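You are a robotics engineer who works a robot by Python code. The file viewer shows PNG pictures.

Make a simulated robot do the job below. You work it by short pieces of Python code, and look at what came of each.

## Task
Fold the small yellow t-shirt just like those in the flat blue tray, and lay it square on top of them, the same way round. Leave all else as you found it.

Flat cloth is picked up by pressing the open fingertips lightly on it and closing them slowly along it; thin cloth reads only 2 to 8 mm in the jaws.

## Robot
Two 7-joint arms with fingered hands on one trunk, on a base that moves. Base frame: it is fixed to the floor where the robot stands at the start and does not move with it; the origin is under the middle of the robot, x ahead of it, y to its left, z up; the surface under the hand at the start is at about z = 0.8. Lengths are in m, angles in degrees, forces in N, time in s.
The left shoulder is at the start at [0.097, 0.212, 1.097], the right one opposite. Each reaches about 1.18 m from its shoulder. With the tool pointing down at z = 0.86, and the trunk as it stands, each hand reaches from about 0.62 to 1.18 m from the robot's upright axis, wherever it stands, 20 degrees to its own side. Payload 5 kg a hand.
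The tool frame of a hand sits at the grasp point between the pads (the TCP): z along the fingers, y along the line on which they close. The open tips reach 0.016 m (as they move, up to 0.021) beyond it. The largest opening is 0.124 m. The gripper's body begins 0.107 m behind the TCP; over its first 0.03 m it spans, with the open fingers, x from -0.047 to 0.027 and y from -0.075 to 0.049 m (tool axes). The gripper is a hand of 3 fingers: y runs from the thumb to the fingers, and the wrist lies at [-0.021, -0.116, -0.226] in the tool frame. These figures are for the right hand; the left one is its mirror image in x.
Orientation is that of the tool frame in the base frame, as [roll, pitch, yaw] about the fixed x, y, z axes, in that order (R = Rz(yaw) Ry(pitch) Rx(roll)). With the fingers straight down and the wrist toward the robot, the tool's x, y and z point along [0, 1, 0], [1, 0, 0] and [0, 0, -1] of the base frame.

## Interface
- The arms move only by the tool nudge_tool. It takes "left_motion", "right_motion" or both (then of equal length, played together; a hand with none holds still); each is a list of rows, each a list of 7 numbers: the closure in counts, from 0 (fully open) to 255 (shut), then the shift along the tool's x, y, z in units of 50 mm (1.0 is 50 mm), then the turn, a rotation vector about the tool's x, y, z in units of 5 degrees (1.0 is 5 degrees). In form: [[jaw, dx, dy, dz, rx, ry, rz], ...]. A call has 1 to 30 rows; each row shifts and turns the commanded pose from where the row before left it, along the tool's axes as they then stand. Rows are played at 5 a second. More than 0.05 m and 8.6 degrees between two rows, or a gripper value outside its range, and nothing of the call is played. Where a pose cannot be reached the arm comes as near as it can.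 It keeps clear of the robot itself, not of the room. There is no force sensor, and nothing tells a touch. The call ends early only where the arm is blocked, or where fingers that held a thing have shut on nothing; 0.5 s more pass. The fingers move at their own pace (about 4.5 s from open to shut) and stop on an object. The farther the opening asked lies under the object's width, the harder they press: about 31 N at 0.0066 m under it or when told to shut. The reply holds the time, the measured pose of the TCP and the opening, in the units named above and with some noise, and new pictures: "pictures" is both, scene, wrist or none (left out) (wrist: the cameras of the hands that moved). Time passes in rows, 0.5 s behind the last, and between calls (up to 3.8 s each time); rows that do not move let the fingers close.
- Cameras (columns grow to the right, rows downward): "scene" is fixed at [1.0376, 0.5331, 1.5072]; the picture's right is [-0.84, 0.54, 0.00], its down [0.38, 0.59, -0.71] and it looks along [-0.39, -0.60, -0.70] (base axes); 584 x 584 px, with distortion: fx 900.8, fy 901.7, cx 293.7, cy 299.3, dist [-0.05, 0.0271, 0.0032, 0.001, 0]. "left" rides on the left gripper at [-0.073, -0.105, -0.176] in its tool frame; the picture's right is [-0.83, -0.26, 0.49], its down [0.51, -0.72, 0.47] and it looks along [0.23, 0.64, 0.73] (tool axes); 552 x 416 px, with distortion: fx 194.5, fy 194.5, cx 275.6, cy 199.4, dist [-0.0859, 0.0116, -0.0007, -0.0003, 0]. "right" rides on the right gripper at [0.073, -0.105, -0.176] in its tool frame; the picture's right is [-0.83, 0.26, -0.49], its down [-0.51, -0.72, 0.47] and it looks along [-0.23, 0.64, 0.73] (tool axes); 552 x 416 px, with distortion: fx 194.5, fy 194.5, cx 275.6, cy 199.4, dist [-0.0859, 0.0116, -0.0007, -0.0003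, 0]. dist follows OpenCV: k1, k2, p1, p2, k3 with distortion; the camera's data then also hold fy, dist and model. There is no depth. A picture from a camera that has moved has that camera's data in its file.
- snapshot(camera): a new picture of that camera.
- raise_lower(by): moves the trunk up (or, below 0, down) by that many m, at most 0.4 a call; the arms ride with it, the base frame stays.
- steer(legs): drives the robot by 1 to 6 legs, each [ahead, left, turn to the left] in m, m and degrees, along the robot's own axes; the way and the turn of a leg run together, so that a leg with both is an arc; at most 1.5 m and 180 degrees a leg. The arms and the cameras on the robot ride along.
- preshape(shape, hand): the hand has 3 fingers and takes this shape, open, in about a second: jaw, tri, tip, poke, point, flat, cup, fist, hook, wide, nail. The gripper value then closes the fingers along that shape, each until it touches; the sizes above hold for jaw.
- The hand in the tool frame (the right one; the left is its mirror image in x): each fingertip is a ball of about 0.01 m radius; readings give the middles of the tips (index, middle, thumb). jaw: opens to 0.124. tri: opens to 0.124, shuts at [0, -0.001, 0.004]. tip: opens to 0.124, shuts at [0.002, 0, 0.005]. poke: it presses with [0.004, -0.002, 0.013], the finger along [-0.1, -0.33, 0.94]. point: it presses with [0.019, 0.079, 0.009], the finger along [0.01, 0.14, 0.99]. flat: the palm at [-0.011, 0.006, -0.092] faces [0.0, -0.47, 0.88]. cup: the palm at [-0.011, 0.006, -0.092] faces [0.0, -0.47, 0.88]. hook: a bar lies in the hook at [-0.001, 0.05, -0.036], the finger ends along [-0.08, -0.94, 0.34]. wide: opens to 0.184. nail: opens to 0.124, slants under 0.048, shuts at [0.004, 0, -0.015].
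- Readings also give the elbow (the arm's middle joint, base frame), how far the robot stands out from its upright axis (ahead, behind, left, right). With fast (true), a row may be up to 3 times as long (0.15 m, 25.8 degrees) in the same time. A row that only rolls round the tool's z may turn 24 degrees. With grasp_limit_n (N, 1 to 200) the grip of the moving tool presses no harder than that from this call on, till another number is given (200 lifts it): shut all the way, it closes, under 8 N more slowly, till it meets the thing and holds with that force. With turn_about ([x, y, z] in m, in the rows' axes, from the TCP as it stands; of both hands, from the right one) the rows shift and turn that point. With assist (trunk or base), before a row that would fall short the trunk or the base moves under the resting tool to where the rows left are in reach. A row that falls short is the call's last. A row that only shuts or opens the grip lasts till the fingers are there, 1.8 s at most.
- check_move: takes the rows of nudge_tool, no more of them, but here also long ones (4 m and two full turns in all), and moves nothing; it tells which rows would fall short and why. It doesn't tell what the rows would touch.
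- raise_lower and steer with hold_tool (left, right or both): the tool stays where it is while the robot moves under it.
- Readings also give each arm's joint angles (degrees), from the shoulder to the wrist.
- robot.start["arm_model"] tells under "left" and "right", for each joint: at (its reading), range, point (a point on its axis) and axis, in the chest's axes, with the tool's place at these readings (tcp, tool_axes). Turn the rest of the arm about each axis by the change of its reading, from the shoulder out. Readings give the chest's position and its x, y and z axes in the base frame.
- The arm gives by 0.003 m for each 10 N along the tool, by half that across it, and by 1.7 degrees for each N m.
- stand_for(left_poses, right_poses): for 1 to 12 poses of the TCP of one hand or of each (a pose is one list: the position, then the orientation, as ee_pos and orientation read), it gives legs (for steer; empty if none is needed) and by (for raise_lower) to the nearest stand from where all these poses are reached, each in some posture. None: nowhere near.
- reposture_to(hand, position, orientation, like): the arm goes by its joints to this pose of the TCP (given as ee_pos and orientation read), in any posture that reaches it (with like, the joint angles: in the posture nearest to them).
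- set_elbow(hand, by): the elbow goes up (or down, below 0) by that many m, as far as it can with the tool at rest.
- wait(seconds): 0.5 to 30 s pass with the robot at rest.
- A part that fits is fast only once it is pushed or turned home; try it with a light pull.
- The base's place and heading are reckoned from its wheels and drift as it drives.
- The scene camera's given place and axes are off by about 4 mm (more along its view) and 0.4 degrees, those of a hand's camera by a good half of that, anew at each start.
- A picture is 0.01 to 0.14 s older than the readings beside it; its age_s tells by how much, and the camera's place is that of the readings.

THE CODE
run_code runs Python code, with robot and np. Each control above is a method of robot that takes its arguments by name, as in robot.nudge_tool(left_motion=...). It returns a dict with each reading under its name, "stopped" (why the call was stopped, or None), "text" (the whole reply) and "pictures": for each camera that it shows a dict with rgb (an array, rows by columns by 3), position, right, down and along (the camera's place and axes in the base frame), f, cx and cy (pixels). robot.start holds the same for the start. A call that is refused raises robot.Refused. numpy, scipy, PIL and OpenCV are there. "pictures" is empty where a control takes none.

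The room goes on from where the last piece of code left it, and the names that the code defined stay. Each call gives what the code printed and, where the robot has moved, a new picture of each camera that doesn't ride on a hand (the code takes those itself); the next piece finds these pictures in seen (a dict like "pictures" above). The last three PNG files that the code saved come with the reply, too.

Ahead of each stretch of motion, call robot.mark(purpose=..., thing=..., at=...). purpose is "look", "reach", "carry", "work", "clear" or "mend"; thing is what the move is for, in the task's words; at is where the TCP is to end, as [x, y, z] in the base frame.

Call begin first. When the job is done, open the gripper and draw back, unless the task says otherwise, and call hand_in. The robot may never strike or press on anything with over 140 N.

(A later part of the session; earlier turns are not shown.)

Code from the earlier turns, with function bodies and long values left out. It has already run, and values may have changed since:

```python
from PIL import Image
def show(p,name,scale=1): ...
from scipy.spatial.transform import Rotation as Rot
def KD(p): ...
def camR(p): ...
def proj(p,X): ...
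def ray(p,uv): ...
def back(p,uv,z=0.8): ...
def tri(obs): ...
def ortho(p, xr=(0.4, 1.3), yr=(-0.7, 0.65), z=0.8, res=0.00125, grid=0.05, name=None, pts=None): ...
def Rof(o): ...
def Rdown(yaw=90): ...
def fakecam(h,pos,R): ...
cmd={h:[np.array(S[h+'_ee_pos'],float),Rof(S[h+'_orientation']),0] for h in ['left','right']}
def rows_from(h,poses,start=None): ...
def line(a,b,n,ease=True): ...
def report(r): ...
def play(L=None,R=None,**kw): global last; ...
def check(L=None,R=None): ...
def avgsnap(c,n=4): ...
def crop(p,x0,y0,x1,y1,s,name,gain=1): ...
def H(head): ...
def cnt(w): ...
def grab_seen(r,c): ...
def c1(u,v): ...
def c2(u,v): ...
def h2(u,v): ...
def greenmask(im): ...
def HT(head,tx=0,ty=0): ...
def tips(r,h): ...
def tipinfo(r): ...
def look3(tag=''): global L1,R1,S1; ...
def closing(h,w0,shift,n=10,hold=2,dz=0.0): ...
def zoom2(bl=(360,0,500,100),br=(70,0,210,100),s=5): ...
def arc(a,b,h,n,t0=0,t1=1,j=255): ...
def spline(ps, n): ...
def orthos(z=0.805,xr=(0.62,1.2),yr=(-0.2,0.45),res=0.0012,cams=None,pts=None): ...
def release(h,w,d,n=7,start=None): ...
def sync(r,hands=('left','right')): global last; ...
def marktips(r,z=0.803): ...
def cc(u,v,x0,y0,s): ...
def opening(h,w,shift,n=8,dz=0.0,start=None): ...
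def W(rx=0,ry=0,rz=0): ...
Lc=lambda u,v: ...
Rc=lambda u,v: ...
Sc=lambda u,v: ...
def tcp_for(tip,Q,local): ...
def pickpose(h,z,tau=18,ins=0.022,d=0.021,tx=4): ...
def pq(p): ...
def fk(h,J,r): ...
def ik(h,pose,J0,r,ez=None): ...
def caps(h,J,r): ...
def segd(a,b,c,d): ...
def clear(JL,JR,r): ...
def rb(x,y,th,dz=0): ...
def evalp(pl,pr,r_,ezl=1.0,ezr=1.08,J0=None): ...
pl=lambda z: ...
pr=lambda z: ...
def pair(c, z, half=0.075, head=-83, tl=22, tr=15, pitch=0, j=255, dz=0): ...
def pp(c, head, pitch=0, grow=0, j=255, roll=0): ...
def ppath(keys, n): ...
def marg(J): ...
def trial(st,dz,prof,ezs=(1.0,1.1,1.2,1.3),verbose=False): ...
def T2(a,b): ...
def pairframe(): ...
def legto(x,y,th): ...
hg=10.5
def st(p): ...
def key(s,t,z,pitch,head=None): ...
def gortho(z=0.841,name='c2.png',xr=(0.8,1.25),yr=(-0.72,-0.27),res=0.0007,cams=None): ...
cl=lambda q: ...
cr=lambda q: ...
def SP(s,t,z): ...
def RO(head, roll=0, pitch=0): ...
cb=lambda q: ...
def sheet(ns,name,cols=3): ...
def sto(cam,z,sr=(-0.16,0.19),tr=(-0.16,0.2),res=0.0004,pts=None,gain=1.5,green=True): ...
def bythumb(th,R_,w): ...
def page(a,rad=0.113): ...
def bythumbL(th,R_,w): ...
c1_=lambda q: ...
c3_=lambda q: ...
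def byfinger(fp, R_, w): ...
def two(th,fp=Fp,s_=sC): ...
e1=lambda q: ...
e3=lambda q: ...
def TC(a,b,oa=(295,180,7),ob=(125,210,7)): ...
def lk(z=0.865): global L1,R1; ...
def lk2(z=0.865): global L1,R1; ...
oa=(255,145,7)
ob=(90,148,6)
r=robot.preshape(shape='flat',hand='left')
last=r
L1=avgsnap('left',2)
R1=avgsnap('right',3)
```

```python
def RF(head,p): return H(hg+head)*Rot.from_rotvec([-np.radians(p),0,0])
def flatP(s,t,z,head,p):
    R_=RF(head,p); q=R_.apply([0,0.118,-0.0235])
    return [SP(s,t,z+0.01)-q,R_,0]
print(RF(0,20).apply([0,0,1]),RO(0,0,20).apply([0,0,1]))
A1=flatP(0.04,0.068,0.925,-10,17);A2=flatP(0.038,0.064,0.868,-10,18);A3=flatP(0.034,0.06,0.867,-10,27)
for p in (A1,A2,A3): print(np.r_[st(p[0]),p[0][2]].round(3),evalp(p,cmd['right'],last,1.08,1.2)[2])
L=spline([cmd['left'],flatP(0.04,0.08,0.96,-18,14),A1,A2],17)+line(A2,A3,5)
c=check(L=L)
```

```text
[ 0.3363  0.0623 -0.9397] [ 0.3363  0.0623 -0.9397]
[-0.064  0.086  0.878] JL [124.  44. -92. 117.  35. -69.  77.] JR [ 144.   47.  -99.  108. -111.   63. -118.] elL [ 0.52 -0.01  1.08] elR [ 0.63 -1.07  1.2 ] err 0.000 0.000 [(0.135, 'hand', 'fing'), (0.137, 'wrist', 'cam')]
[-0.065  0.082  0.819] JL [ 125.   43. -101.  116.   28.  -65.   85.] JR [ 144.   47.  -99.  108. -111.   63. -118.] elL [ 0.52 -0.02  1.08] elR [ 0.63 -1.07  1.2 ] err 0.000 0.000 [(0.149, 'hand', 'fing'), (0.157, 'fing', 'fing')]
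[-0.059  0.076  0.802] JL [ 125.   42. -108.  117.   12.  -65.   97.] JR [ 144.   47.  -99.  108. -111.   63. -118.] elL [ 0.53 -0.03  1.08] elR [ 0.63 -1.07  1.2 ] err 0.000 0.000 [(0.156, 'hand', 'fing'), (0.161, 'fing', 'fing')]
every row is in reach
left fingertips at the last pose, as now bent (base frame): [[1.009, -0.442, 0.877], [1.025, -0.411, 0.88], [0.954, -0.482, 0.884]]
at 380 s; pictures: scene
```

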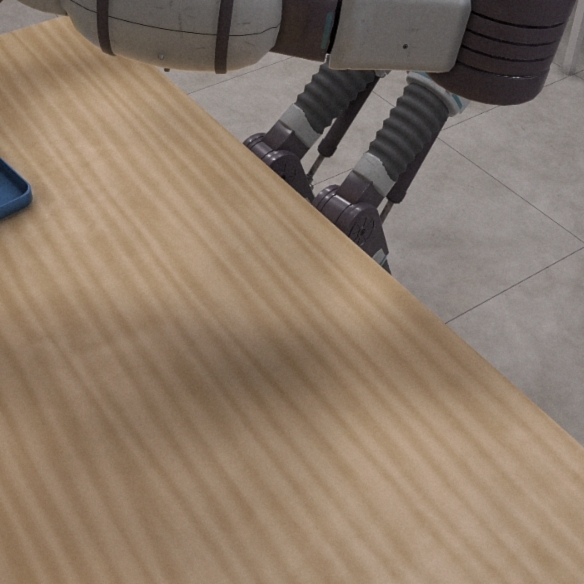

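```python
robot.mark(purpose='work',thing='small yellow t-shirt',at=[float(x) for x in A2[0]])
L=spline([cmd['left'],flatP(0.04,0.08,0.96,-18,14),A1,A2],18)
r=play(L=L)
if r['stopped']: sync(r)
L1=avgsnap('left',2);R1=avgsnap('right',3)
show(L1,'l.png',2);show(R1,'r.png',2);tipinfo(r)
```

```text
left [0.913, -0.4216, 0.8197] [161.8, 0.1, 90.6] w 0.119 err mm [0.3 0.5 0.5] J [120.3, 43.6, -95.8, 116.2, 27.3, -66.6, 81.9] elb [0.52, -0.0171, 1.055]
right [0.9513, -0.6003, 1.0003] [174.6, -4.6, 105.6] w 0.0311 err mm [ 0.1 -0.   0.3] J [143.9, 47.2, -98.8, 107.6, -110.5, 62.8, -118.6] elb [0.6261, -1.0667, 1.198]
t 384.5 stopped None chest [0.2066, -0.5794, 1.1061] base [0.127, -0.5888, 7.6]
   left tool [[-0.0171, 0.1182, -0.0308], [0.0154, 0.1306, -0.0241], [-0.0507, 0.0694, -0.058]] z [0.8859 0.8834 0.8966]
   right tool [[0.0088, 0.0256, 0.0049], [-0.0151, 0.0265, 0.004], [-0.0001, -0.0267, 0.003]] z [0.9985 0.9976 0.9948]
at 385 s; pictures: scene, l.png, r.png
```

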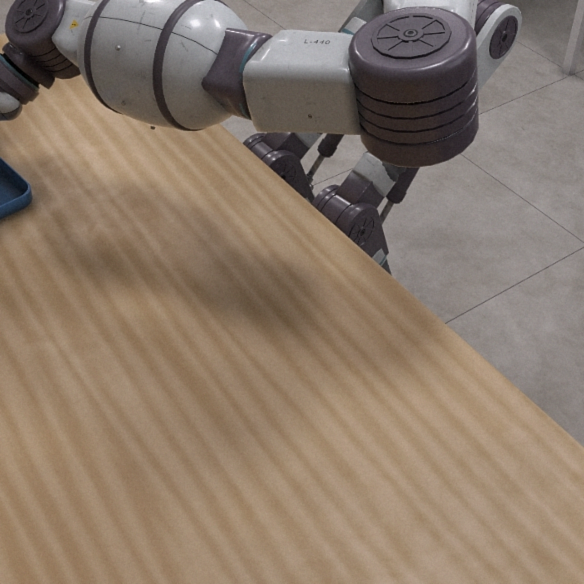

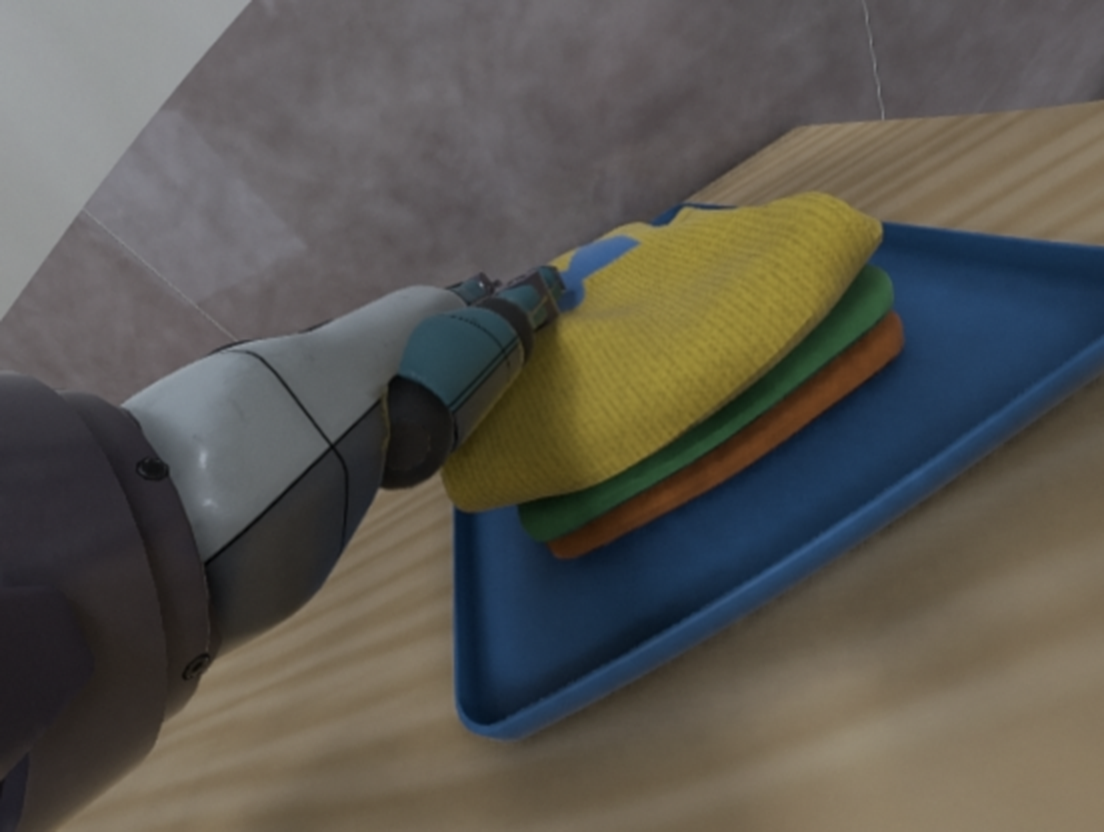

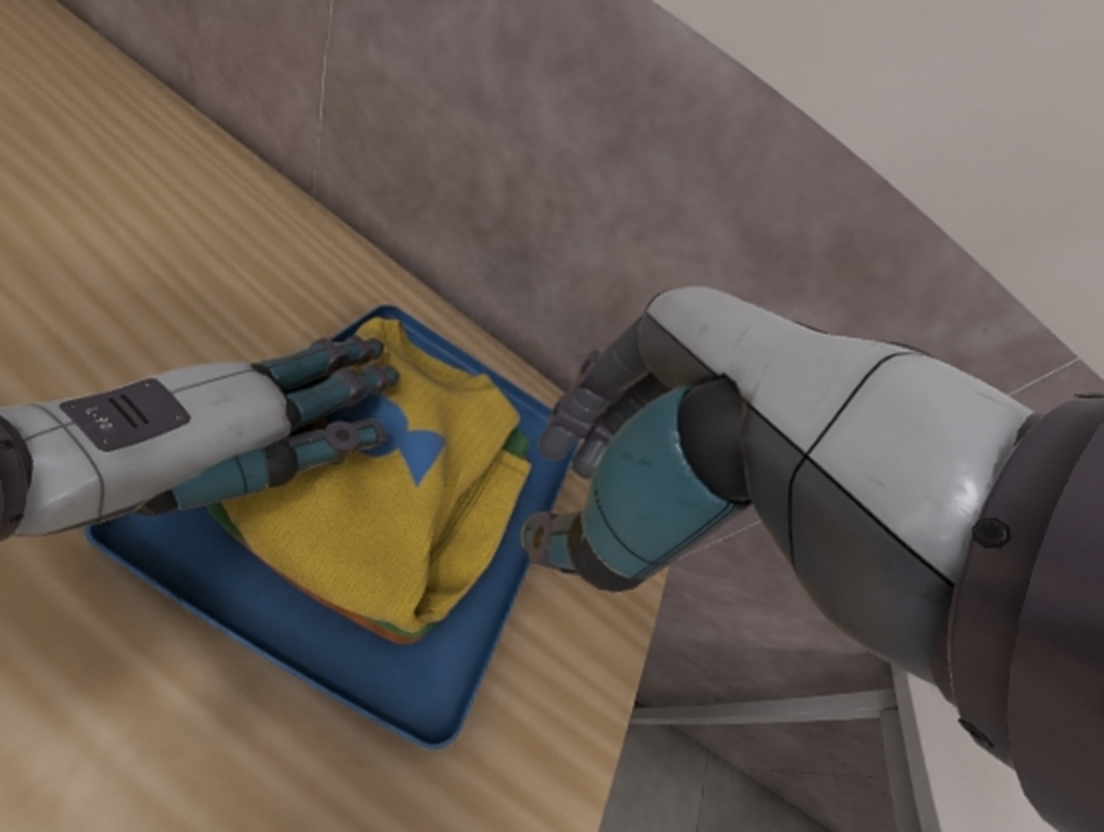

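```python
A3=flatP(0.034,0.06,0.859,-10,27)
robot.mark(purpose='work',thing='small yellow t-shirt',at=[float(x) for x in A3[0]])
r=play(L=line(cmd['left'],A3,7))
if r['stopped']: sync(r)
L1=avgsnap('left',2);R1=avgsnap('right',3)
show(L1,'l.png',2);show(R1,'r.png',2);tipinfo(r)
```

```text
left [0.9203, -0.4268, 0.7955] [152.9, 0.4, 90.6] w 0.0 err mm [ 0.3 -0.2  1. ] J [115.0, 43.5, -96.9, 117.0, 10.8, -66.4, 89.1] elb [0.516, -0.0191, 1.0211]
right [0.9511, -0.6004, 1.0005] [174.6, -4.6, 105.6] w 0.0311 err mm [-0.1 -0.1  0.5] J [143.9, 47.2, -98.8, 107.6, -110.5, 62.8, -118.6] elb [0.6261, -1.0667, 1.198]
t 386.5 stopped None chest [0.2064, -0.5795, 1.1062] base [0.127, -0.5888, 7.6]
   left tool [[-0.0161, 0.1189, -0.0297], [0.0154, 0.1306, -0.0241], [-0.0507, 0.0694, -0.058]] z [0.8762 0.8763 0.8791]
   right tool [[0.0088, 0.0256, 0.0049], [-0.0151, 0.0265, 0.004], [-0.0001, -0.0267, 0.003]] z [0.9987 0.9978 0.995 ]
at 387 s; pictures: scene, l.png, r.png
```

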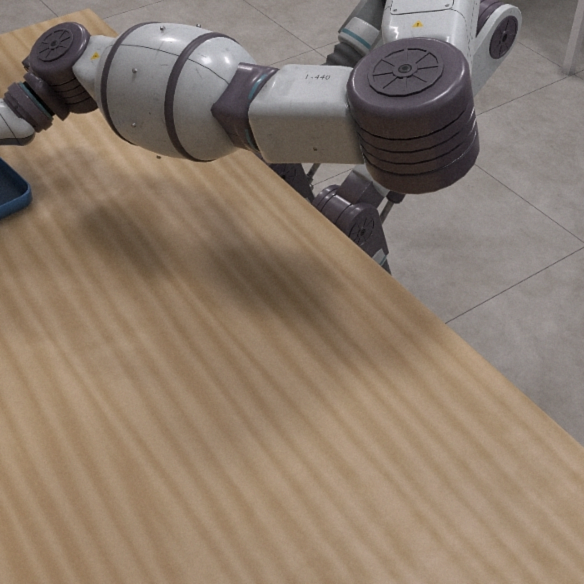

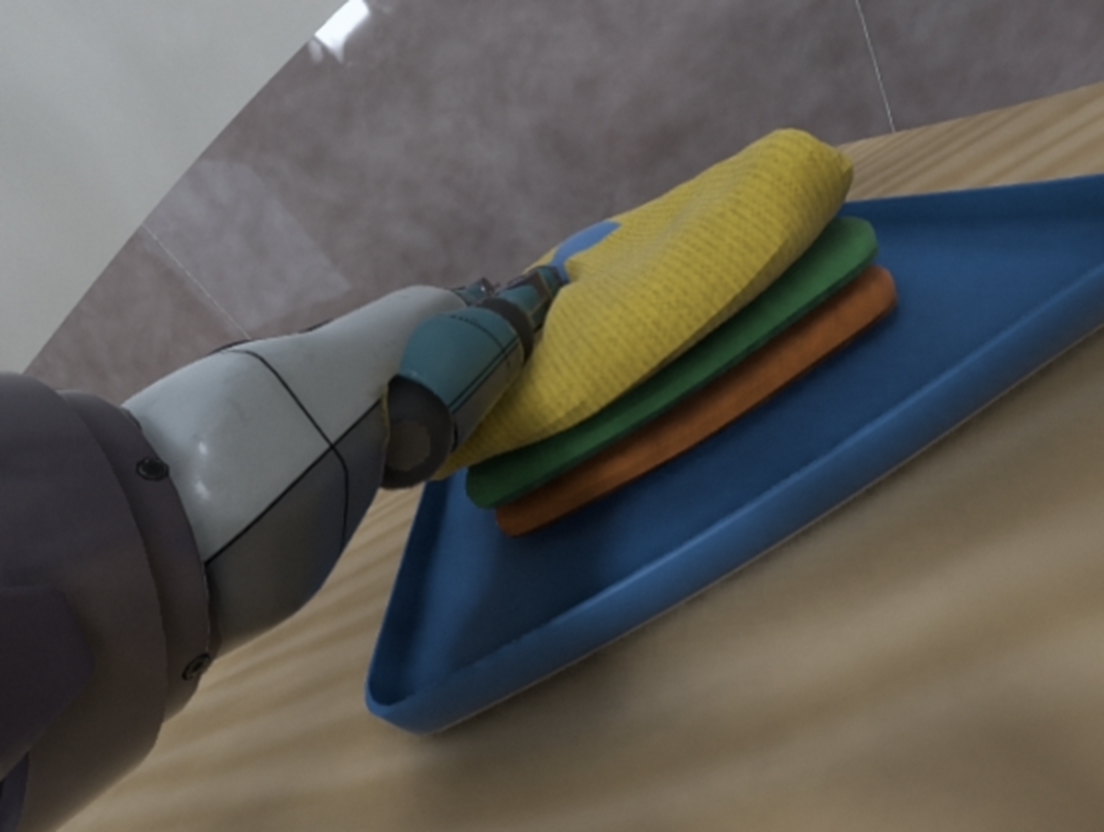

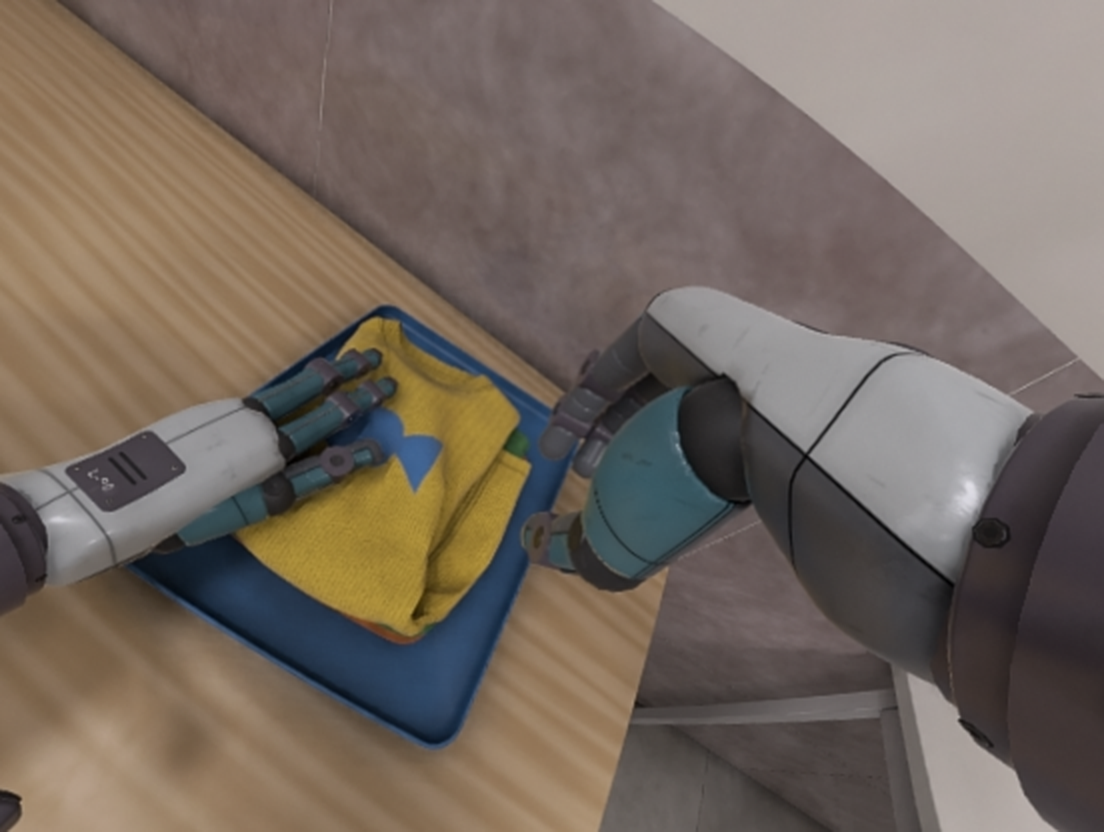

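```python
A4=flatP(0.032,0.059,0.851,-10,27)
robot.mark(purpose='work',thing='small yellow t-shirt',at=[float(x) for x in A4[0]])
r=play(L=line(cmd['left'],A4,3)+[A4]*2)
tipinfo(r)
if r['stopped']: sync(r)
A5=flatP(0.03,0.075,0.935,-12,18)
robot.mark(purpose='clear',thing='small yellow t-shirt',at=[float(x) for x in A5[0]])
r=play(L=spline([cmd['left'],flatP(0.032,0.06,0.895,-10,24),A5],9))
if r['stopped']: sync(r)
L1=avgsnap('left',3);R1=avgsnap('right',3)
show(L1,'l.png',2);crop(R1,90,148,280,332,6,'r.png',gain=1.4);tipinfo(r)
```

```text
left [0.9188, -0.4285, 0.7888] [152.8, 0.4, 90.7] w 0.119 err mm [ 0.6 -0.5  2.3] J [114.2, 43.3, -96.8, 116.9, 9.9, -66.4, 89.4] elb [0.515, -0.02, 1.016]
right [0.951, -0.6005, 1.0006] [174.6, -4.6, 105.6] w 0.0311 err mm [-0.2 -0.2  0.6] J [143.9, 47.2, -98.8, 107.6, -110.5, 62.8, -118.6] elb [0.6261, -1.0667, 1.198]
t 388.1 stopped None chest [0.2063, -0.5796, 1.1062] base [0.127, -0.5888, 7.6]
   left tool [[-0.0161, 0.1189, -0.0297], [0.0145, 0.1295, -0.0243], [-0.0513, 0.0705, -0.0592]] z [0.8697 0.8695 0.874 ]
   right tool [[0.0088, 0.0256, 0.0049], [-0.0151, 0.0265, 0.004], [-0.0001, -0.0267, 0.003]] z [0.9988 0.9979 0.9951]
left [0.9032, -0.4093, 0.8866] [162.0, 0.0, 88.4] w 0.0 err mm [ 0.3 -0.3  0.4] J [126.1, 46.7, -94.0, 118.9, 35.3, -66.2, 76.7] elb [0.503, 0.0001, 1.0929]
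right [0.9512, -0.6007, 1.0004] [174.6, -4.6, 105.6] w 0.0311 err mm [-0.  -0.4  0.4] J [144.0, 47.2, -98.8, 107.6, -110.4, 62.9, -118.6] elb [0.6261, -1.0667, 1.198]
t 390.6 stopped None chest [0.2066, -0.5794, 1.1051] base [0.1269, -0.5888, 7.6]
   left tool [[-0.0161, 0.1189, -0.0297], [0.0154, 0.1314, -0.0237], [-0.0514, 0.0684, -0.0583]] z [0.9516 0.9497 0.9632]
   right tool [[0.0088, 0.0256, 0.0049], [-0.0151, 0.0265, 0.004], [-0.0001, -0.0267, 0.003]] z [0.9986 0.9977 0.9949]
at 391 s; pictures: scene, l.png, r.png
```

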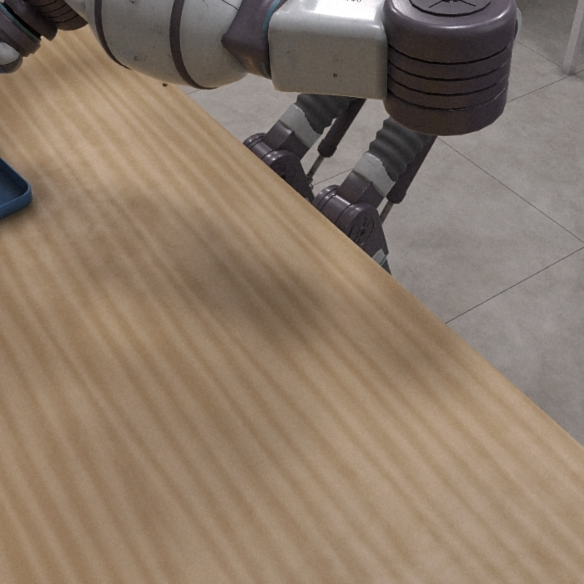

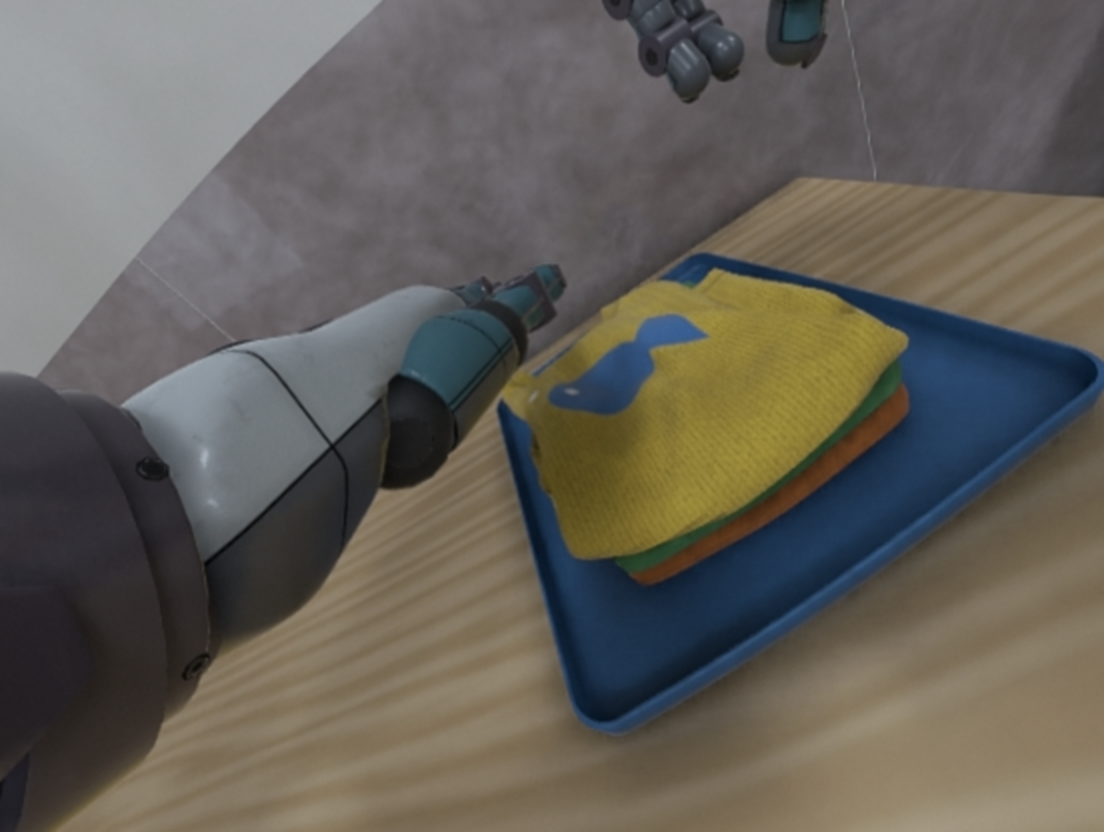

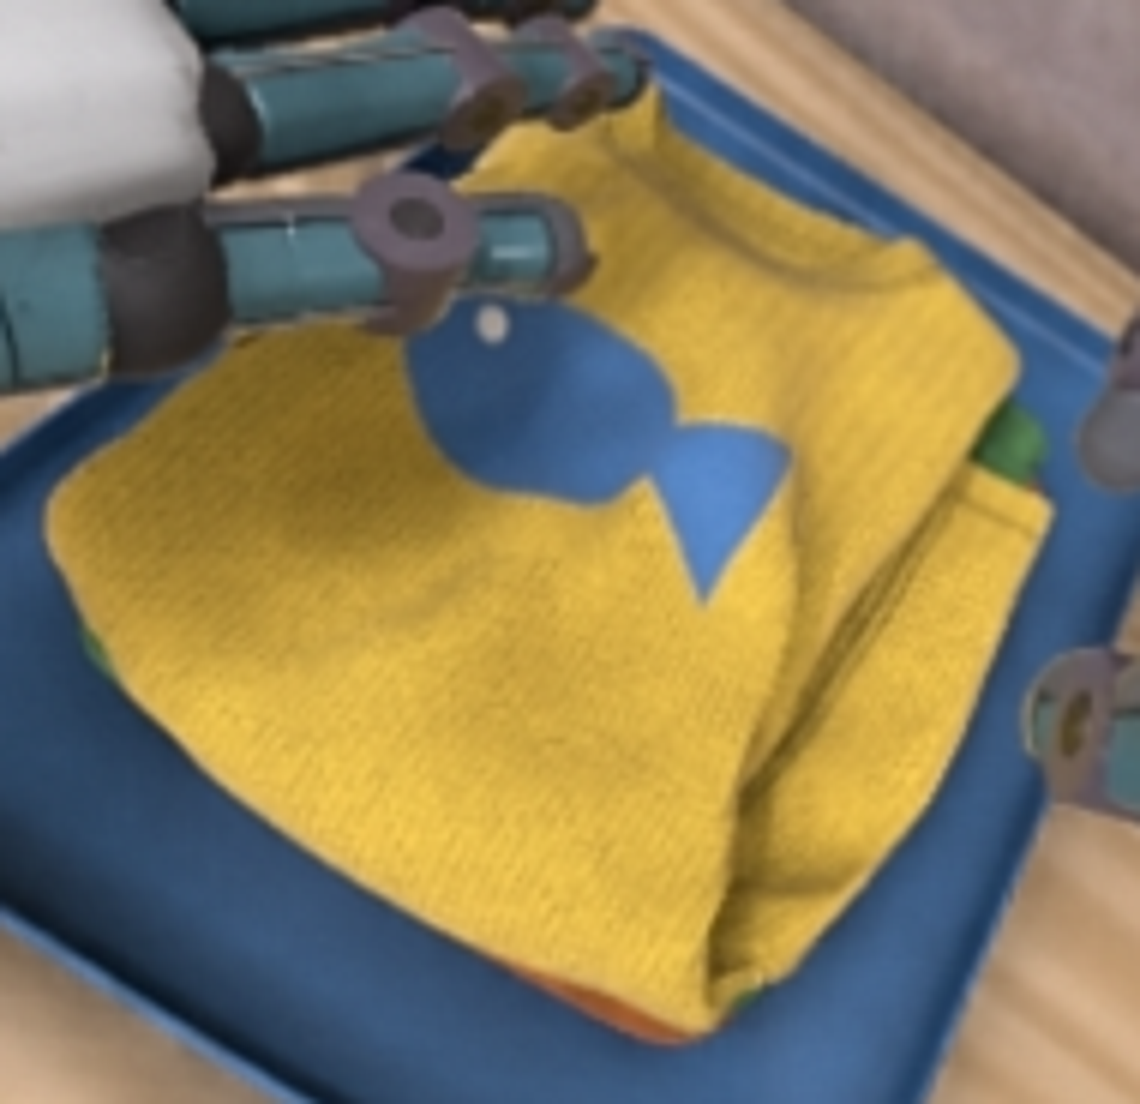

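```python
L1=avgsnap('left',5)
crop(L1,240,120,470,300,5,'l.png',gain=1.7)
A=sto(L1,0.875,gain=1.6);B=sto(R1,0.875,gain=1.4)
Image.fromarray(np.hstack([A,B])).save('o.png')
```

```text
at 391 s; pictures: l.png, o.png
```

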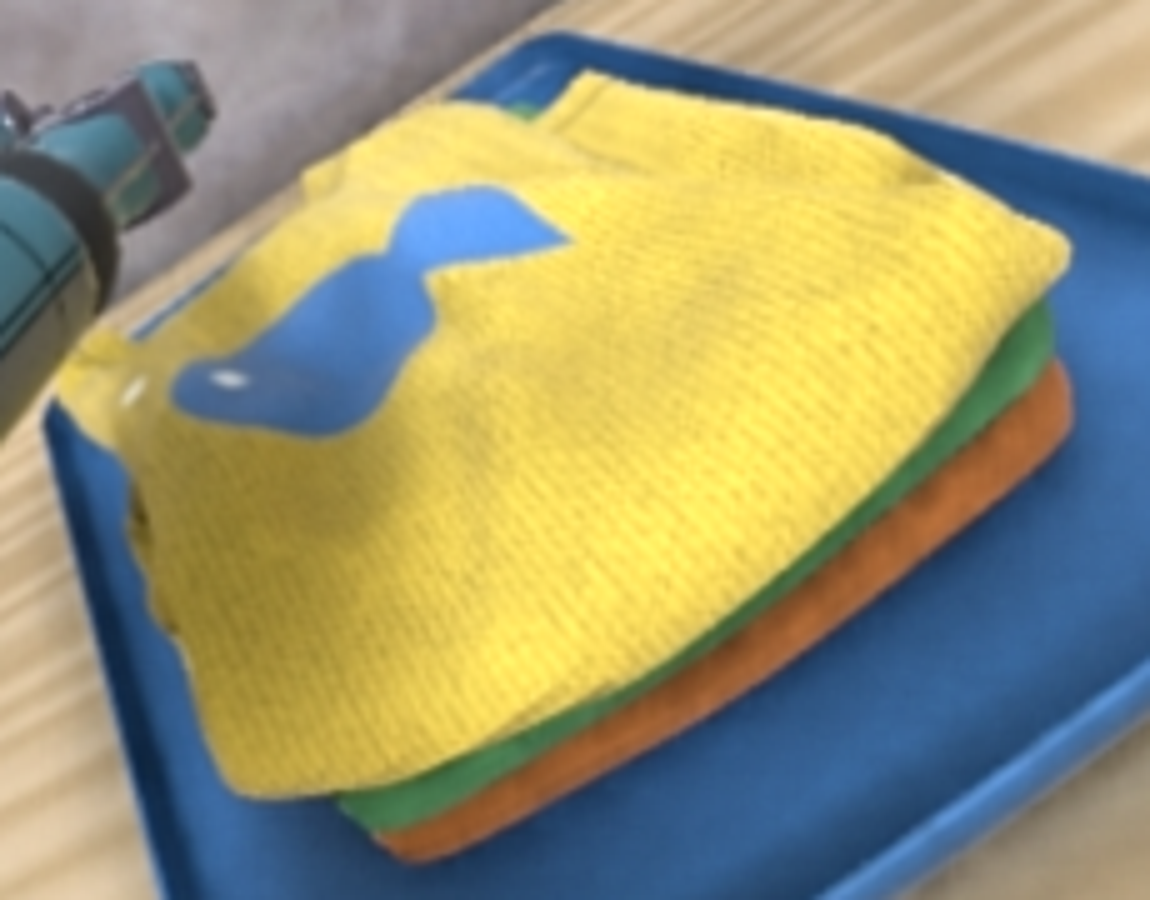

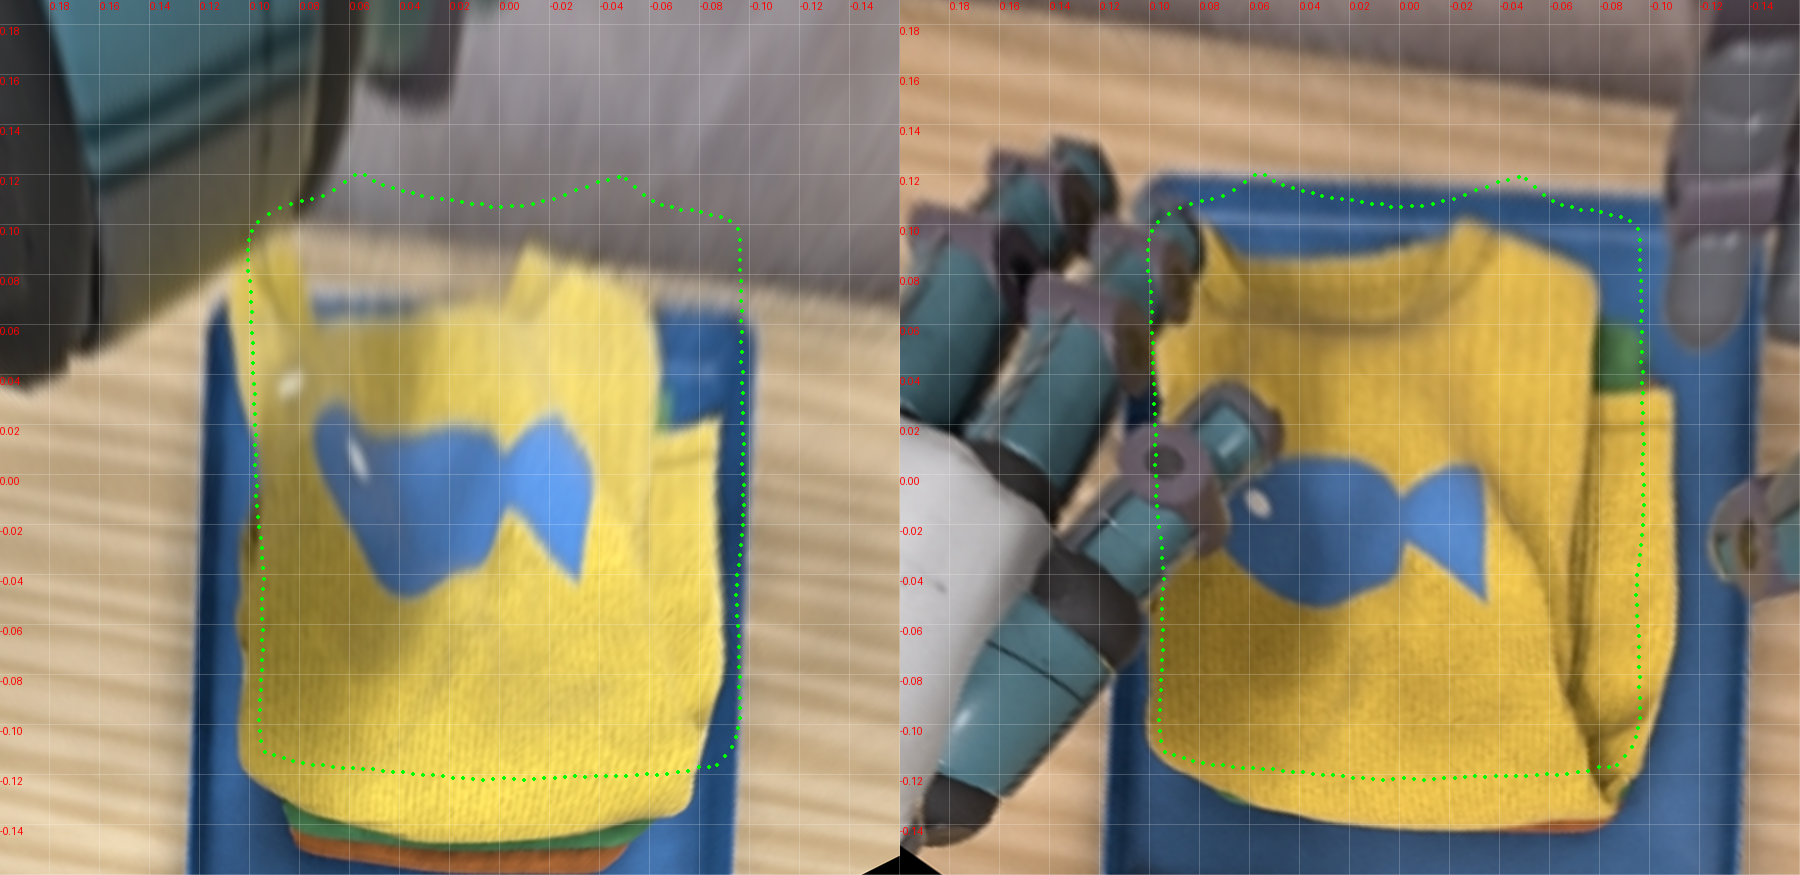

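```python
oa=(240,120,5);ob=(90,148,6)
for n,a,b in [('eye',(228,379),(492,324)),('tail low',(572,240),(704,603)),('tail up',(500,188),(792,455)),('waist up',(388,252),(677,427)),('waist low',(425,275),(648,478)),('neck R',(303,178),(913,240)),('hem R',(585,72),(1052,510)),('fold R',(1068,250),(705,1025)),('fold L',(235,788),(47,515))]:
    print(n,*TC(a,b,oa,ob))
```

```text
eye [-0.017   0.0551  0.8871] [2.  1.6]
tail low [-0.0489 -0.032   0.8775] [2.9 2.1]
tail up [-0.0016 -0.0343  0.877 ] [2.1 1.7]
waist up [-0.0136 -0.0001  0.8857] [2.4 2. ]
waist low [-0.0293 -0.0017  0.8827] [2.6 2.1]
neck R [ 0.1222 -0.0194  0.8568] [2.1 1.9]
hem R [ 0.0508 -0.1084  0.8555] [3.2 2.7]
fold R [-0.1299 -0.0833  0.8653] [5. 3.]
fold L [-0.1077  0.1049  0.8641] [1.7 1.2]
at 391 s; pictures: none, as the robot has not moved
```

```python
B1=flatP(0.066,0.028,0.905,-8,21);B2=flatP(0.066,0.018,0.872,-8,23);B3=flatP(0.065,0.004,0.857,-9,24);B4=flatP(0.064,0.001,0.849,-9,25)
for p in (B1,B4): print(evalp(p,cmd['right'],last,1.04,1.2)[2])
L=spline([cmd['left'],B1,B2,B3,B4],16)+[B4]*2
check(L=L)
robot.mark(purpose='work',thing='small yellow t-shirt',at=[float(x) for x in B4[0]])
r=play(L=L)
if r['stopped']: sync(r)
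tipinfo(r)
L1=avgsnap('left',2);R1=avgsnap('right',3)
show(L1,'l.png',2);show(R1,'r.png',2)
```

```text
JL [118.  38. -90. 112.  26. -71.  80.] JR [ 144.   47.  -99.  108. -110.   63. -118.] elL [ 0.55 -0.05  1.04] elR [ 0.63 -1.07  1.2 ] err 0.000 0.000 [(0.1, 'hand', 'fing'), (0.112, 'fing', 'fing')]
JL [ 119.   34. -101.  110.   16.  -68.   92.] JR [ 144.   47.  -99.  108. -110.   63. -118.] elL [ 0.57 -0.07  1.04] elR [ 0.63 -1.07  1.2 ] err 0.000 0.000 [(0.113, 'hand', 'fing'), (0.125, 'fing', 'fing')]
every row is in reach
left fingertips at the last pose, as now bent (base frame): [[1.053, -0.494, 0.866], [1.066, -0.463, 0.866], [0.997, -0.532, 0.87]]
left [0.9582, -0.4813, 0.7892] [155.1, 0.1, 91.7] w 0.0 err mm [ 0.4 -0.4  1.4] J [116.0, 34.7, -96.9, 109.4, 15.0, -68.3, 88.8] elb [0.5662, -0.073, 1.021]
right [0.9512, -0.6007, 1.0003] [174.6, -4.6, 105.6] w 0.0311 err mm [-0.  -0.4  0.3] J [143.8, 47.2, -98.9, 107.6, -110.6, 62.7, -118.6] elb [0.6261, -1.067, 1.1991]
t 394.4 stopped None chest [0.206, -0.5797, 1.1067] base [0.127, -0.5888, 7.6]
   left tool [[-0.0158, 0.1192, -0.0312], [0.0154, 0.1314, -0.0237], [-0.0509, 0.0682, -0.0574]] z [0.8677 0.866  0.8701]
   right tool [[0.0088, 0.0256, 0.0049], [-0.0151, 0.0265, 0.004], [-0.0001, -0.0267, 0.003]] z [0.9985 0.9976 0.9948]
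at 394 s; pictures: scene, l.png, r.png
```

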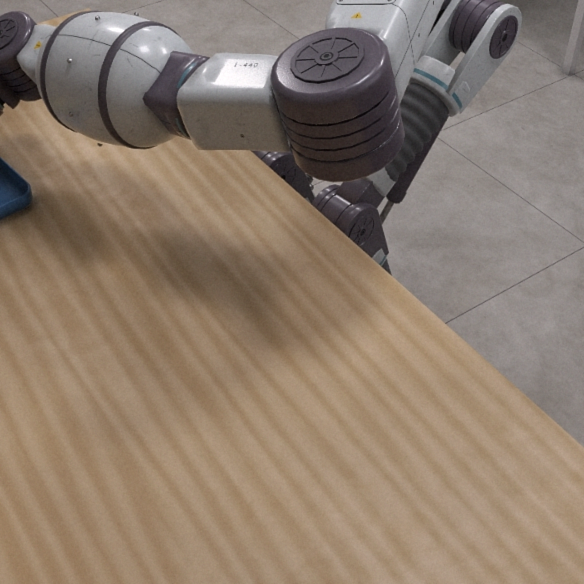

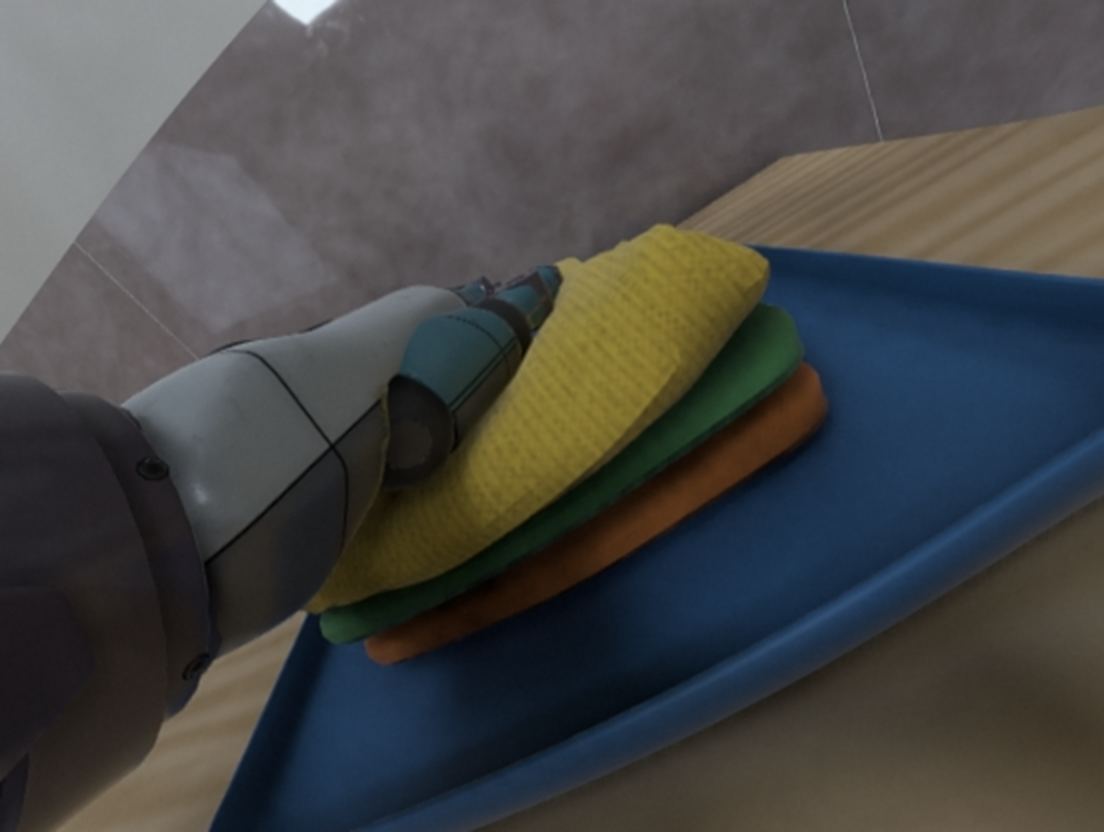

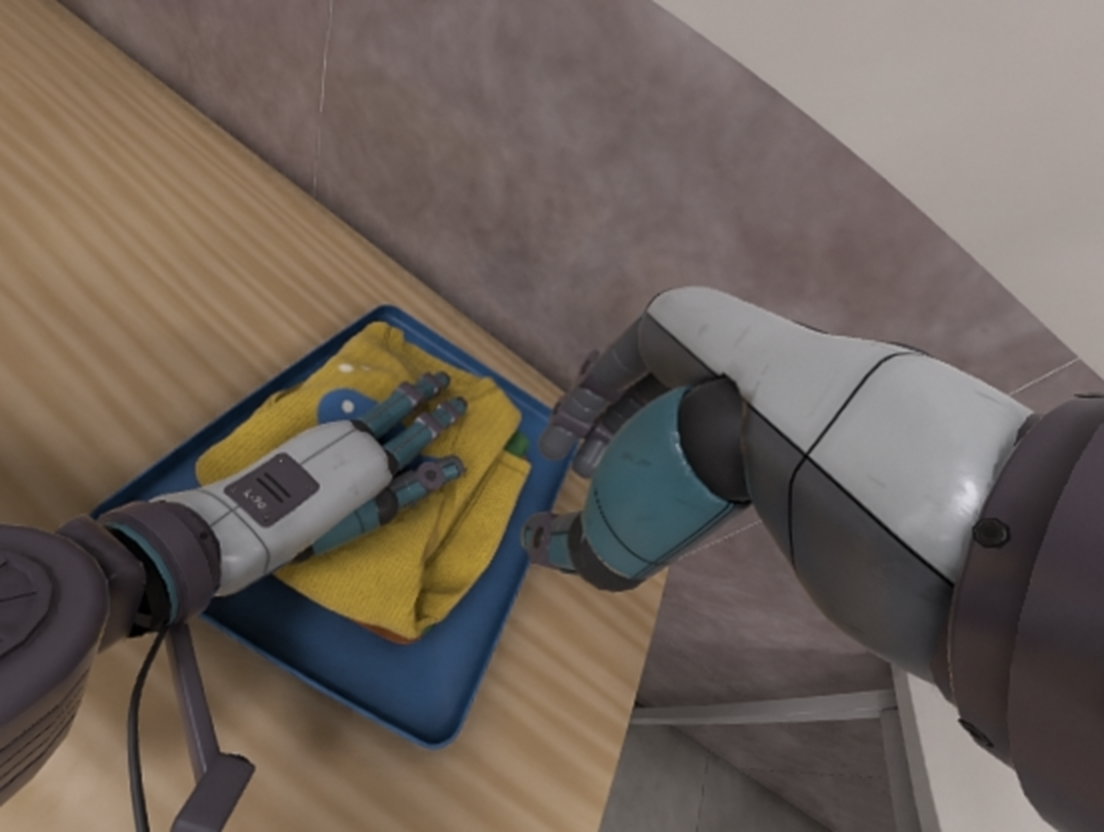

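```python
V=flatP(0.03,0.15,0.99,-22,6)
L=spline([cmd['left'],flatP(0.064,0.002,0.90,-9,22),flatP(0.055,0.06,0.96,-14,14),V],15)
robot.mark(purpose='clear',thing='small yellow t-shirt',at=[float(x) for x in V[0]])
r=play(L=L)
if r['stopped']: sync(r)
L1=avgsnap('left',5);R1=avgsnap('right',5)
crop(L1,260,130,470,310,5,'l.png',gain=1.6)
crop(R1,90,148,280,332,6,'r.png',gain=1.4)
A=sto(L1,0.868,gain=1.5);B=sto(R1,0.868,gain=1.4)
Image.fromarray(np.hstack([A,B])).save('o.png')
```

```text
left [0.8812, -0.315, 0.9661] [173.8, 0.3, 78.5] w 0.0 err mm [-0.4  0.1  1.8] J [134.1, 56.1, -90.1, 112.7, 68.6, -61.0, 44.2] elb [0.435, 0.0449, 1.139]
right [0.9511, -0.6007, 1.0005] [174.6, -4.6, 105.6] w 0.0311 err mm [-0.1 -0.4  0.5] J [143.7, 47.2, -98.9, 107.6, -110.6, 62.7, -118.5] elb [0.6261, -1.067, 1.1991]
t 397.9 stopped None chest [0.2056, -0.5796, 1.1072] base [0.127, -0.5888, 7.6]
at 398 s; pictures: scene, l.png, r.png, o.png
```

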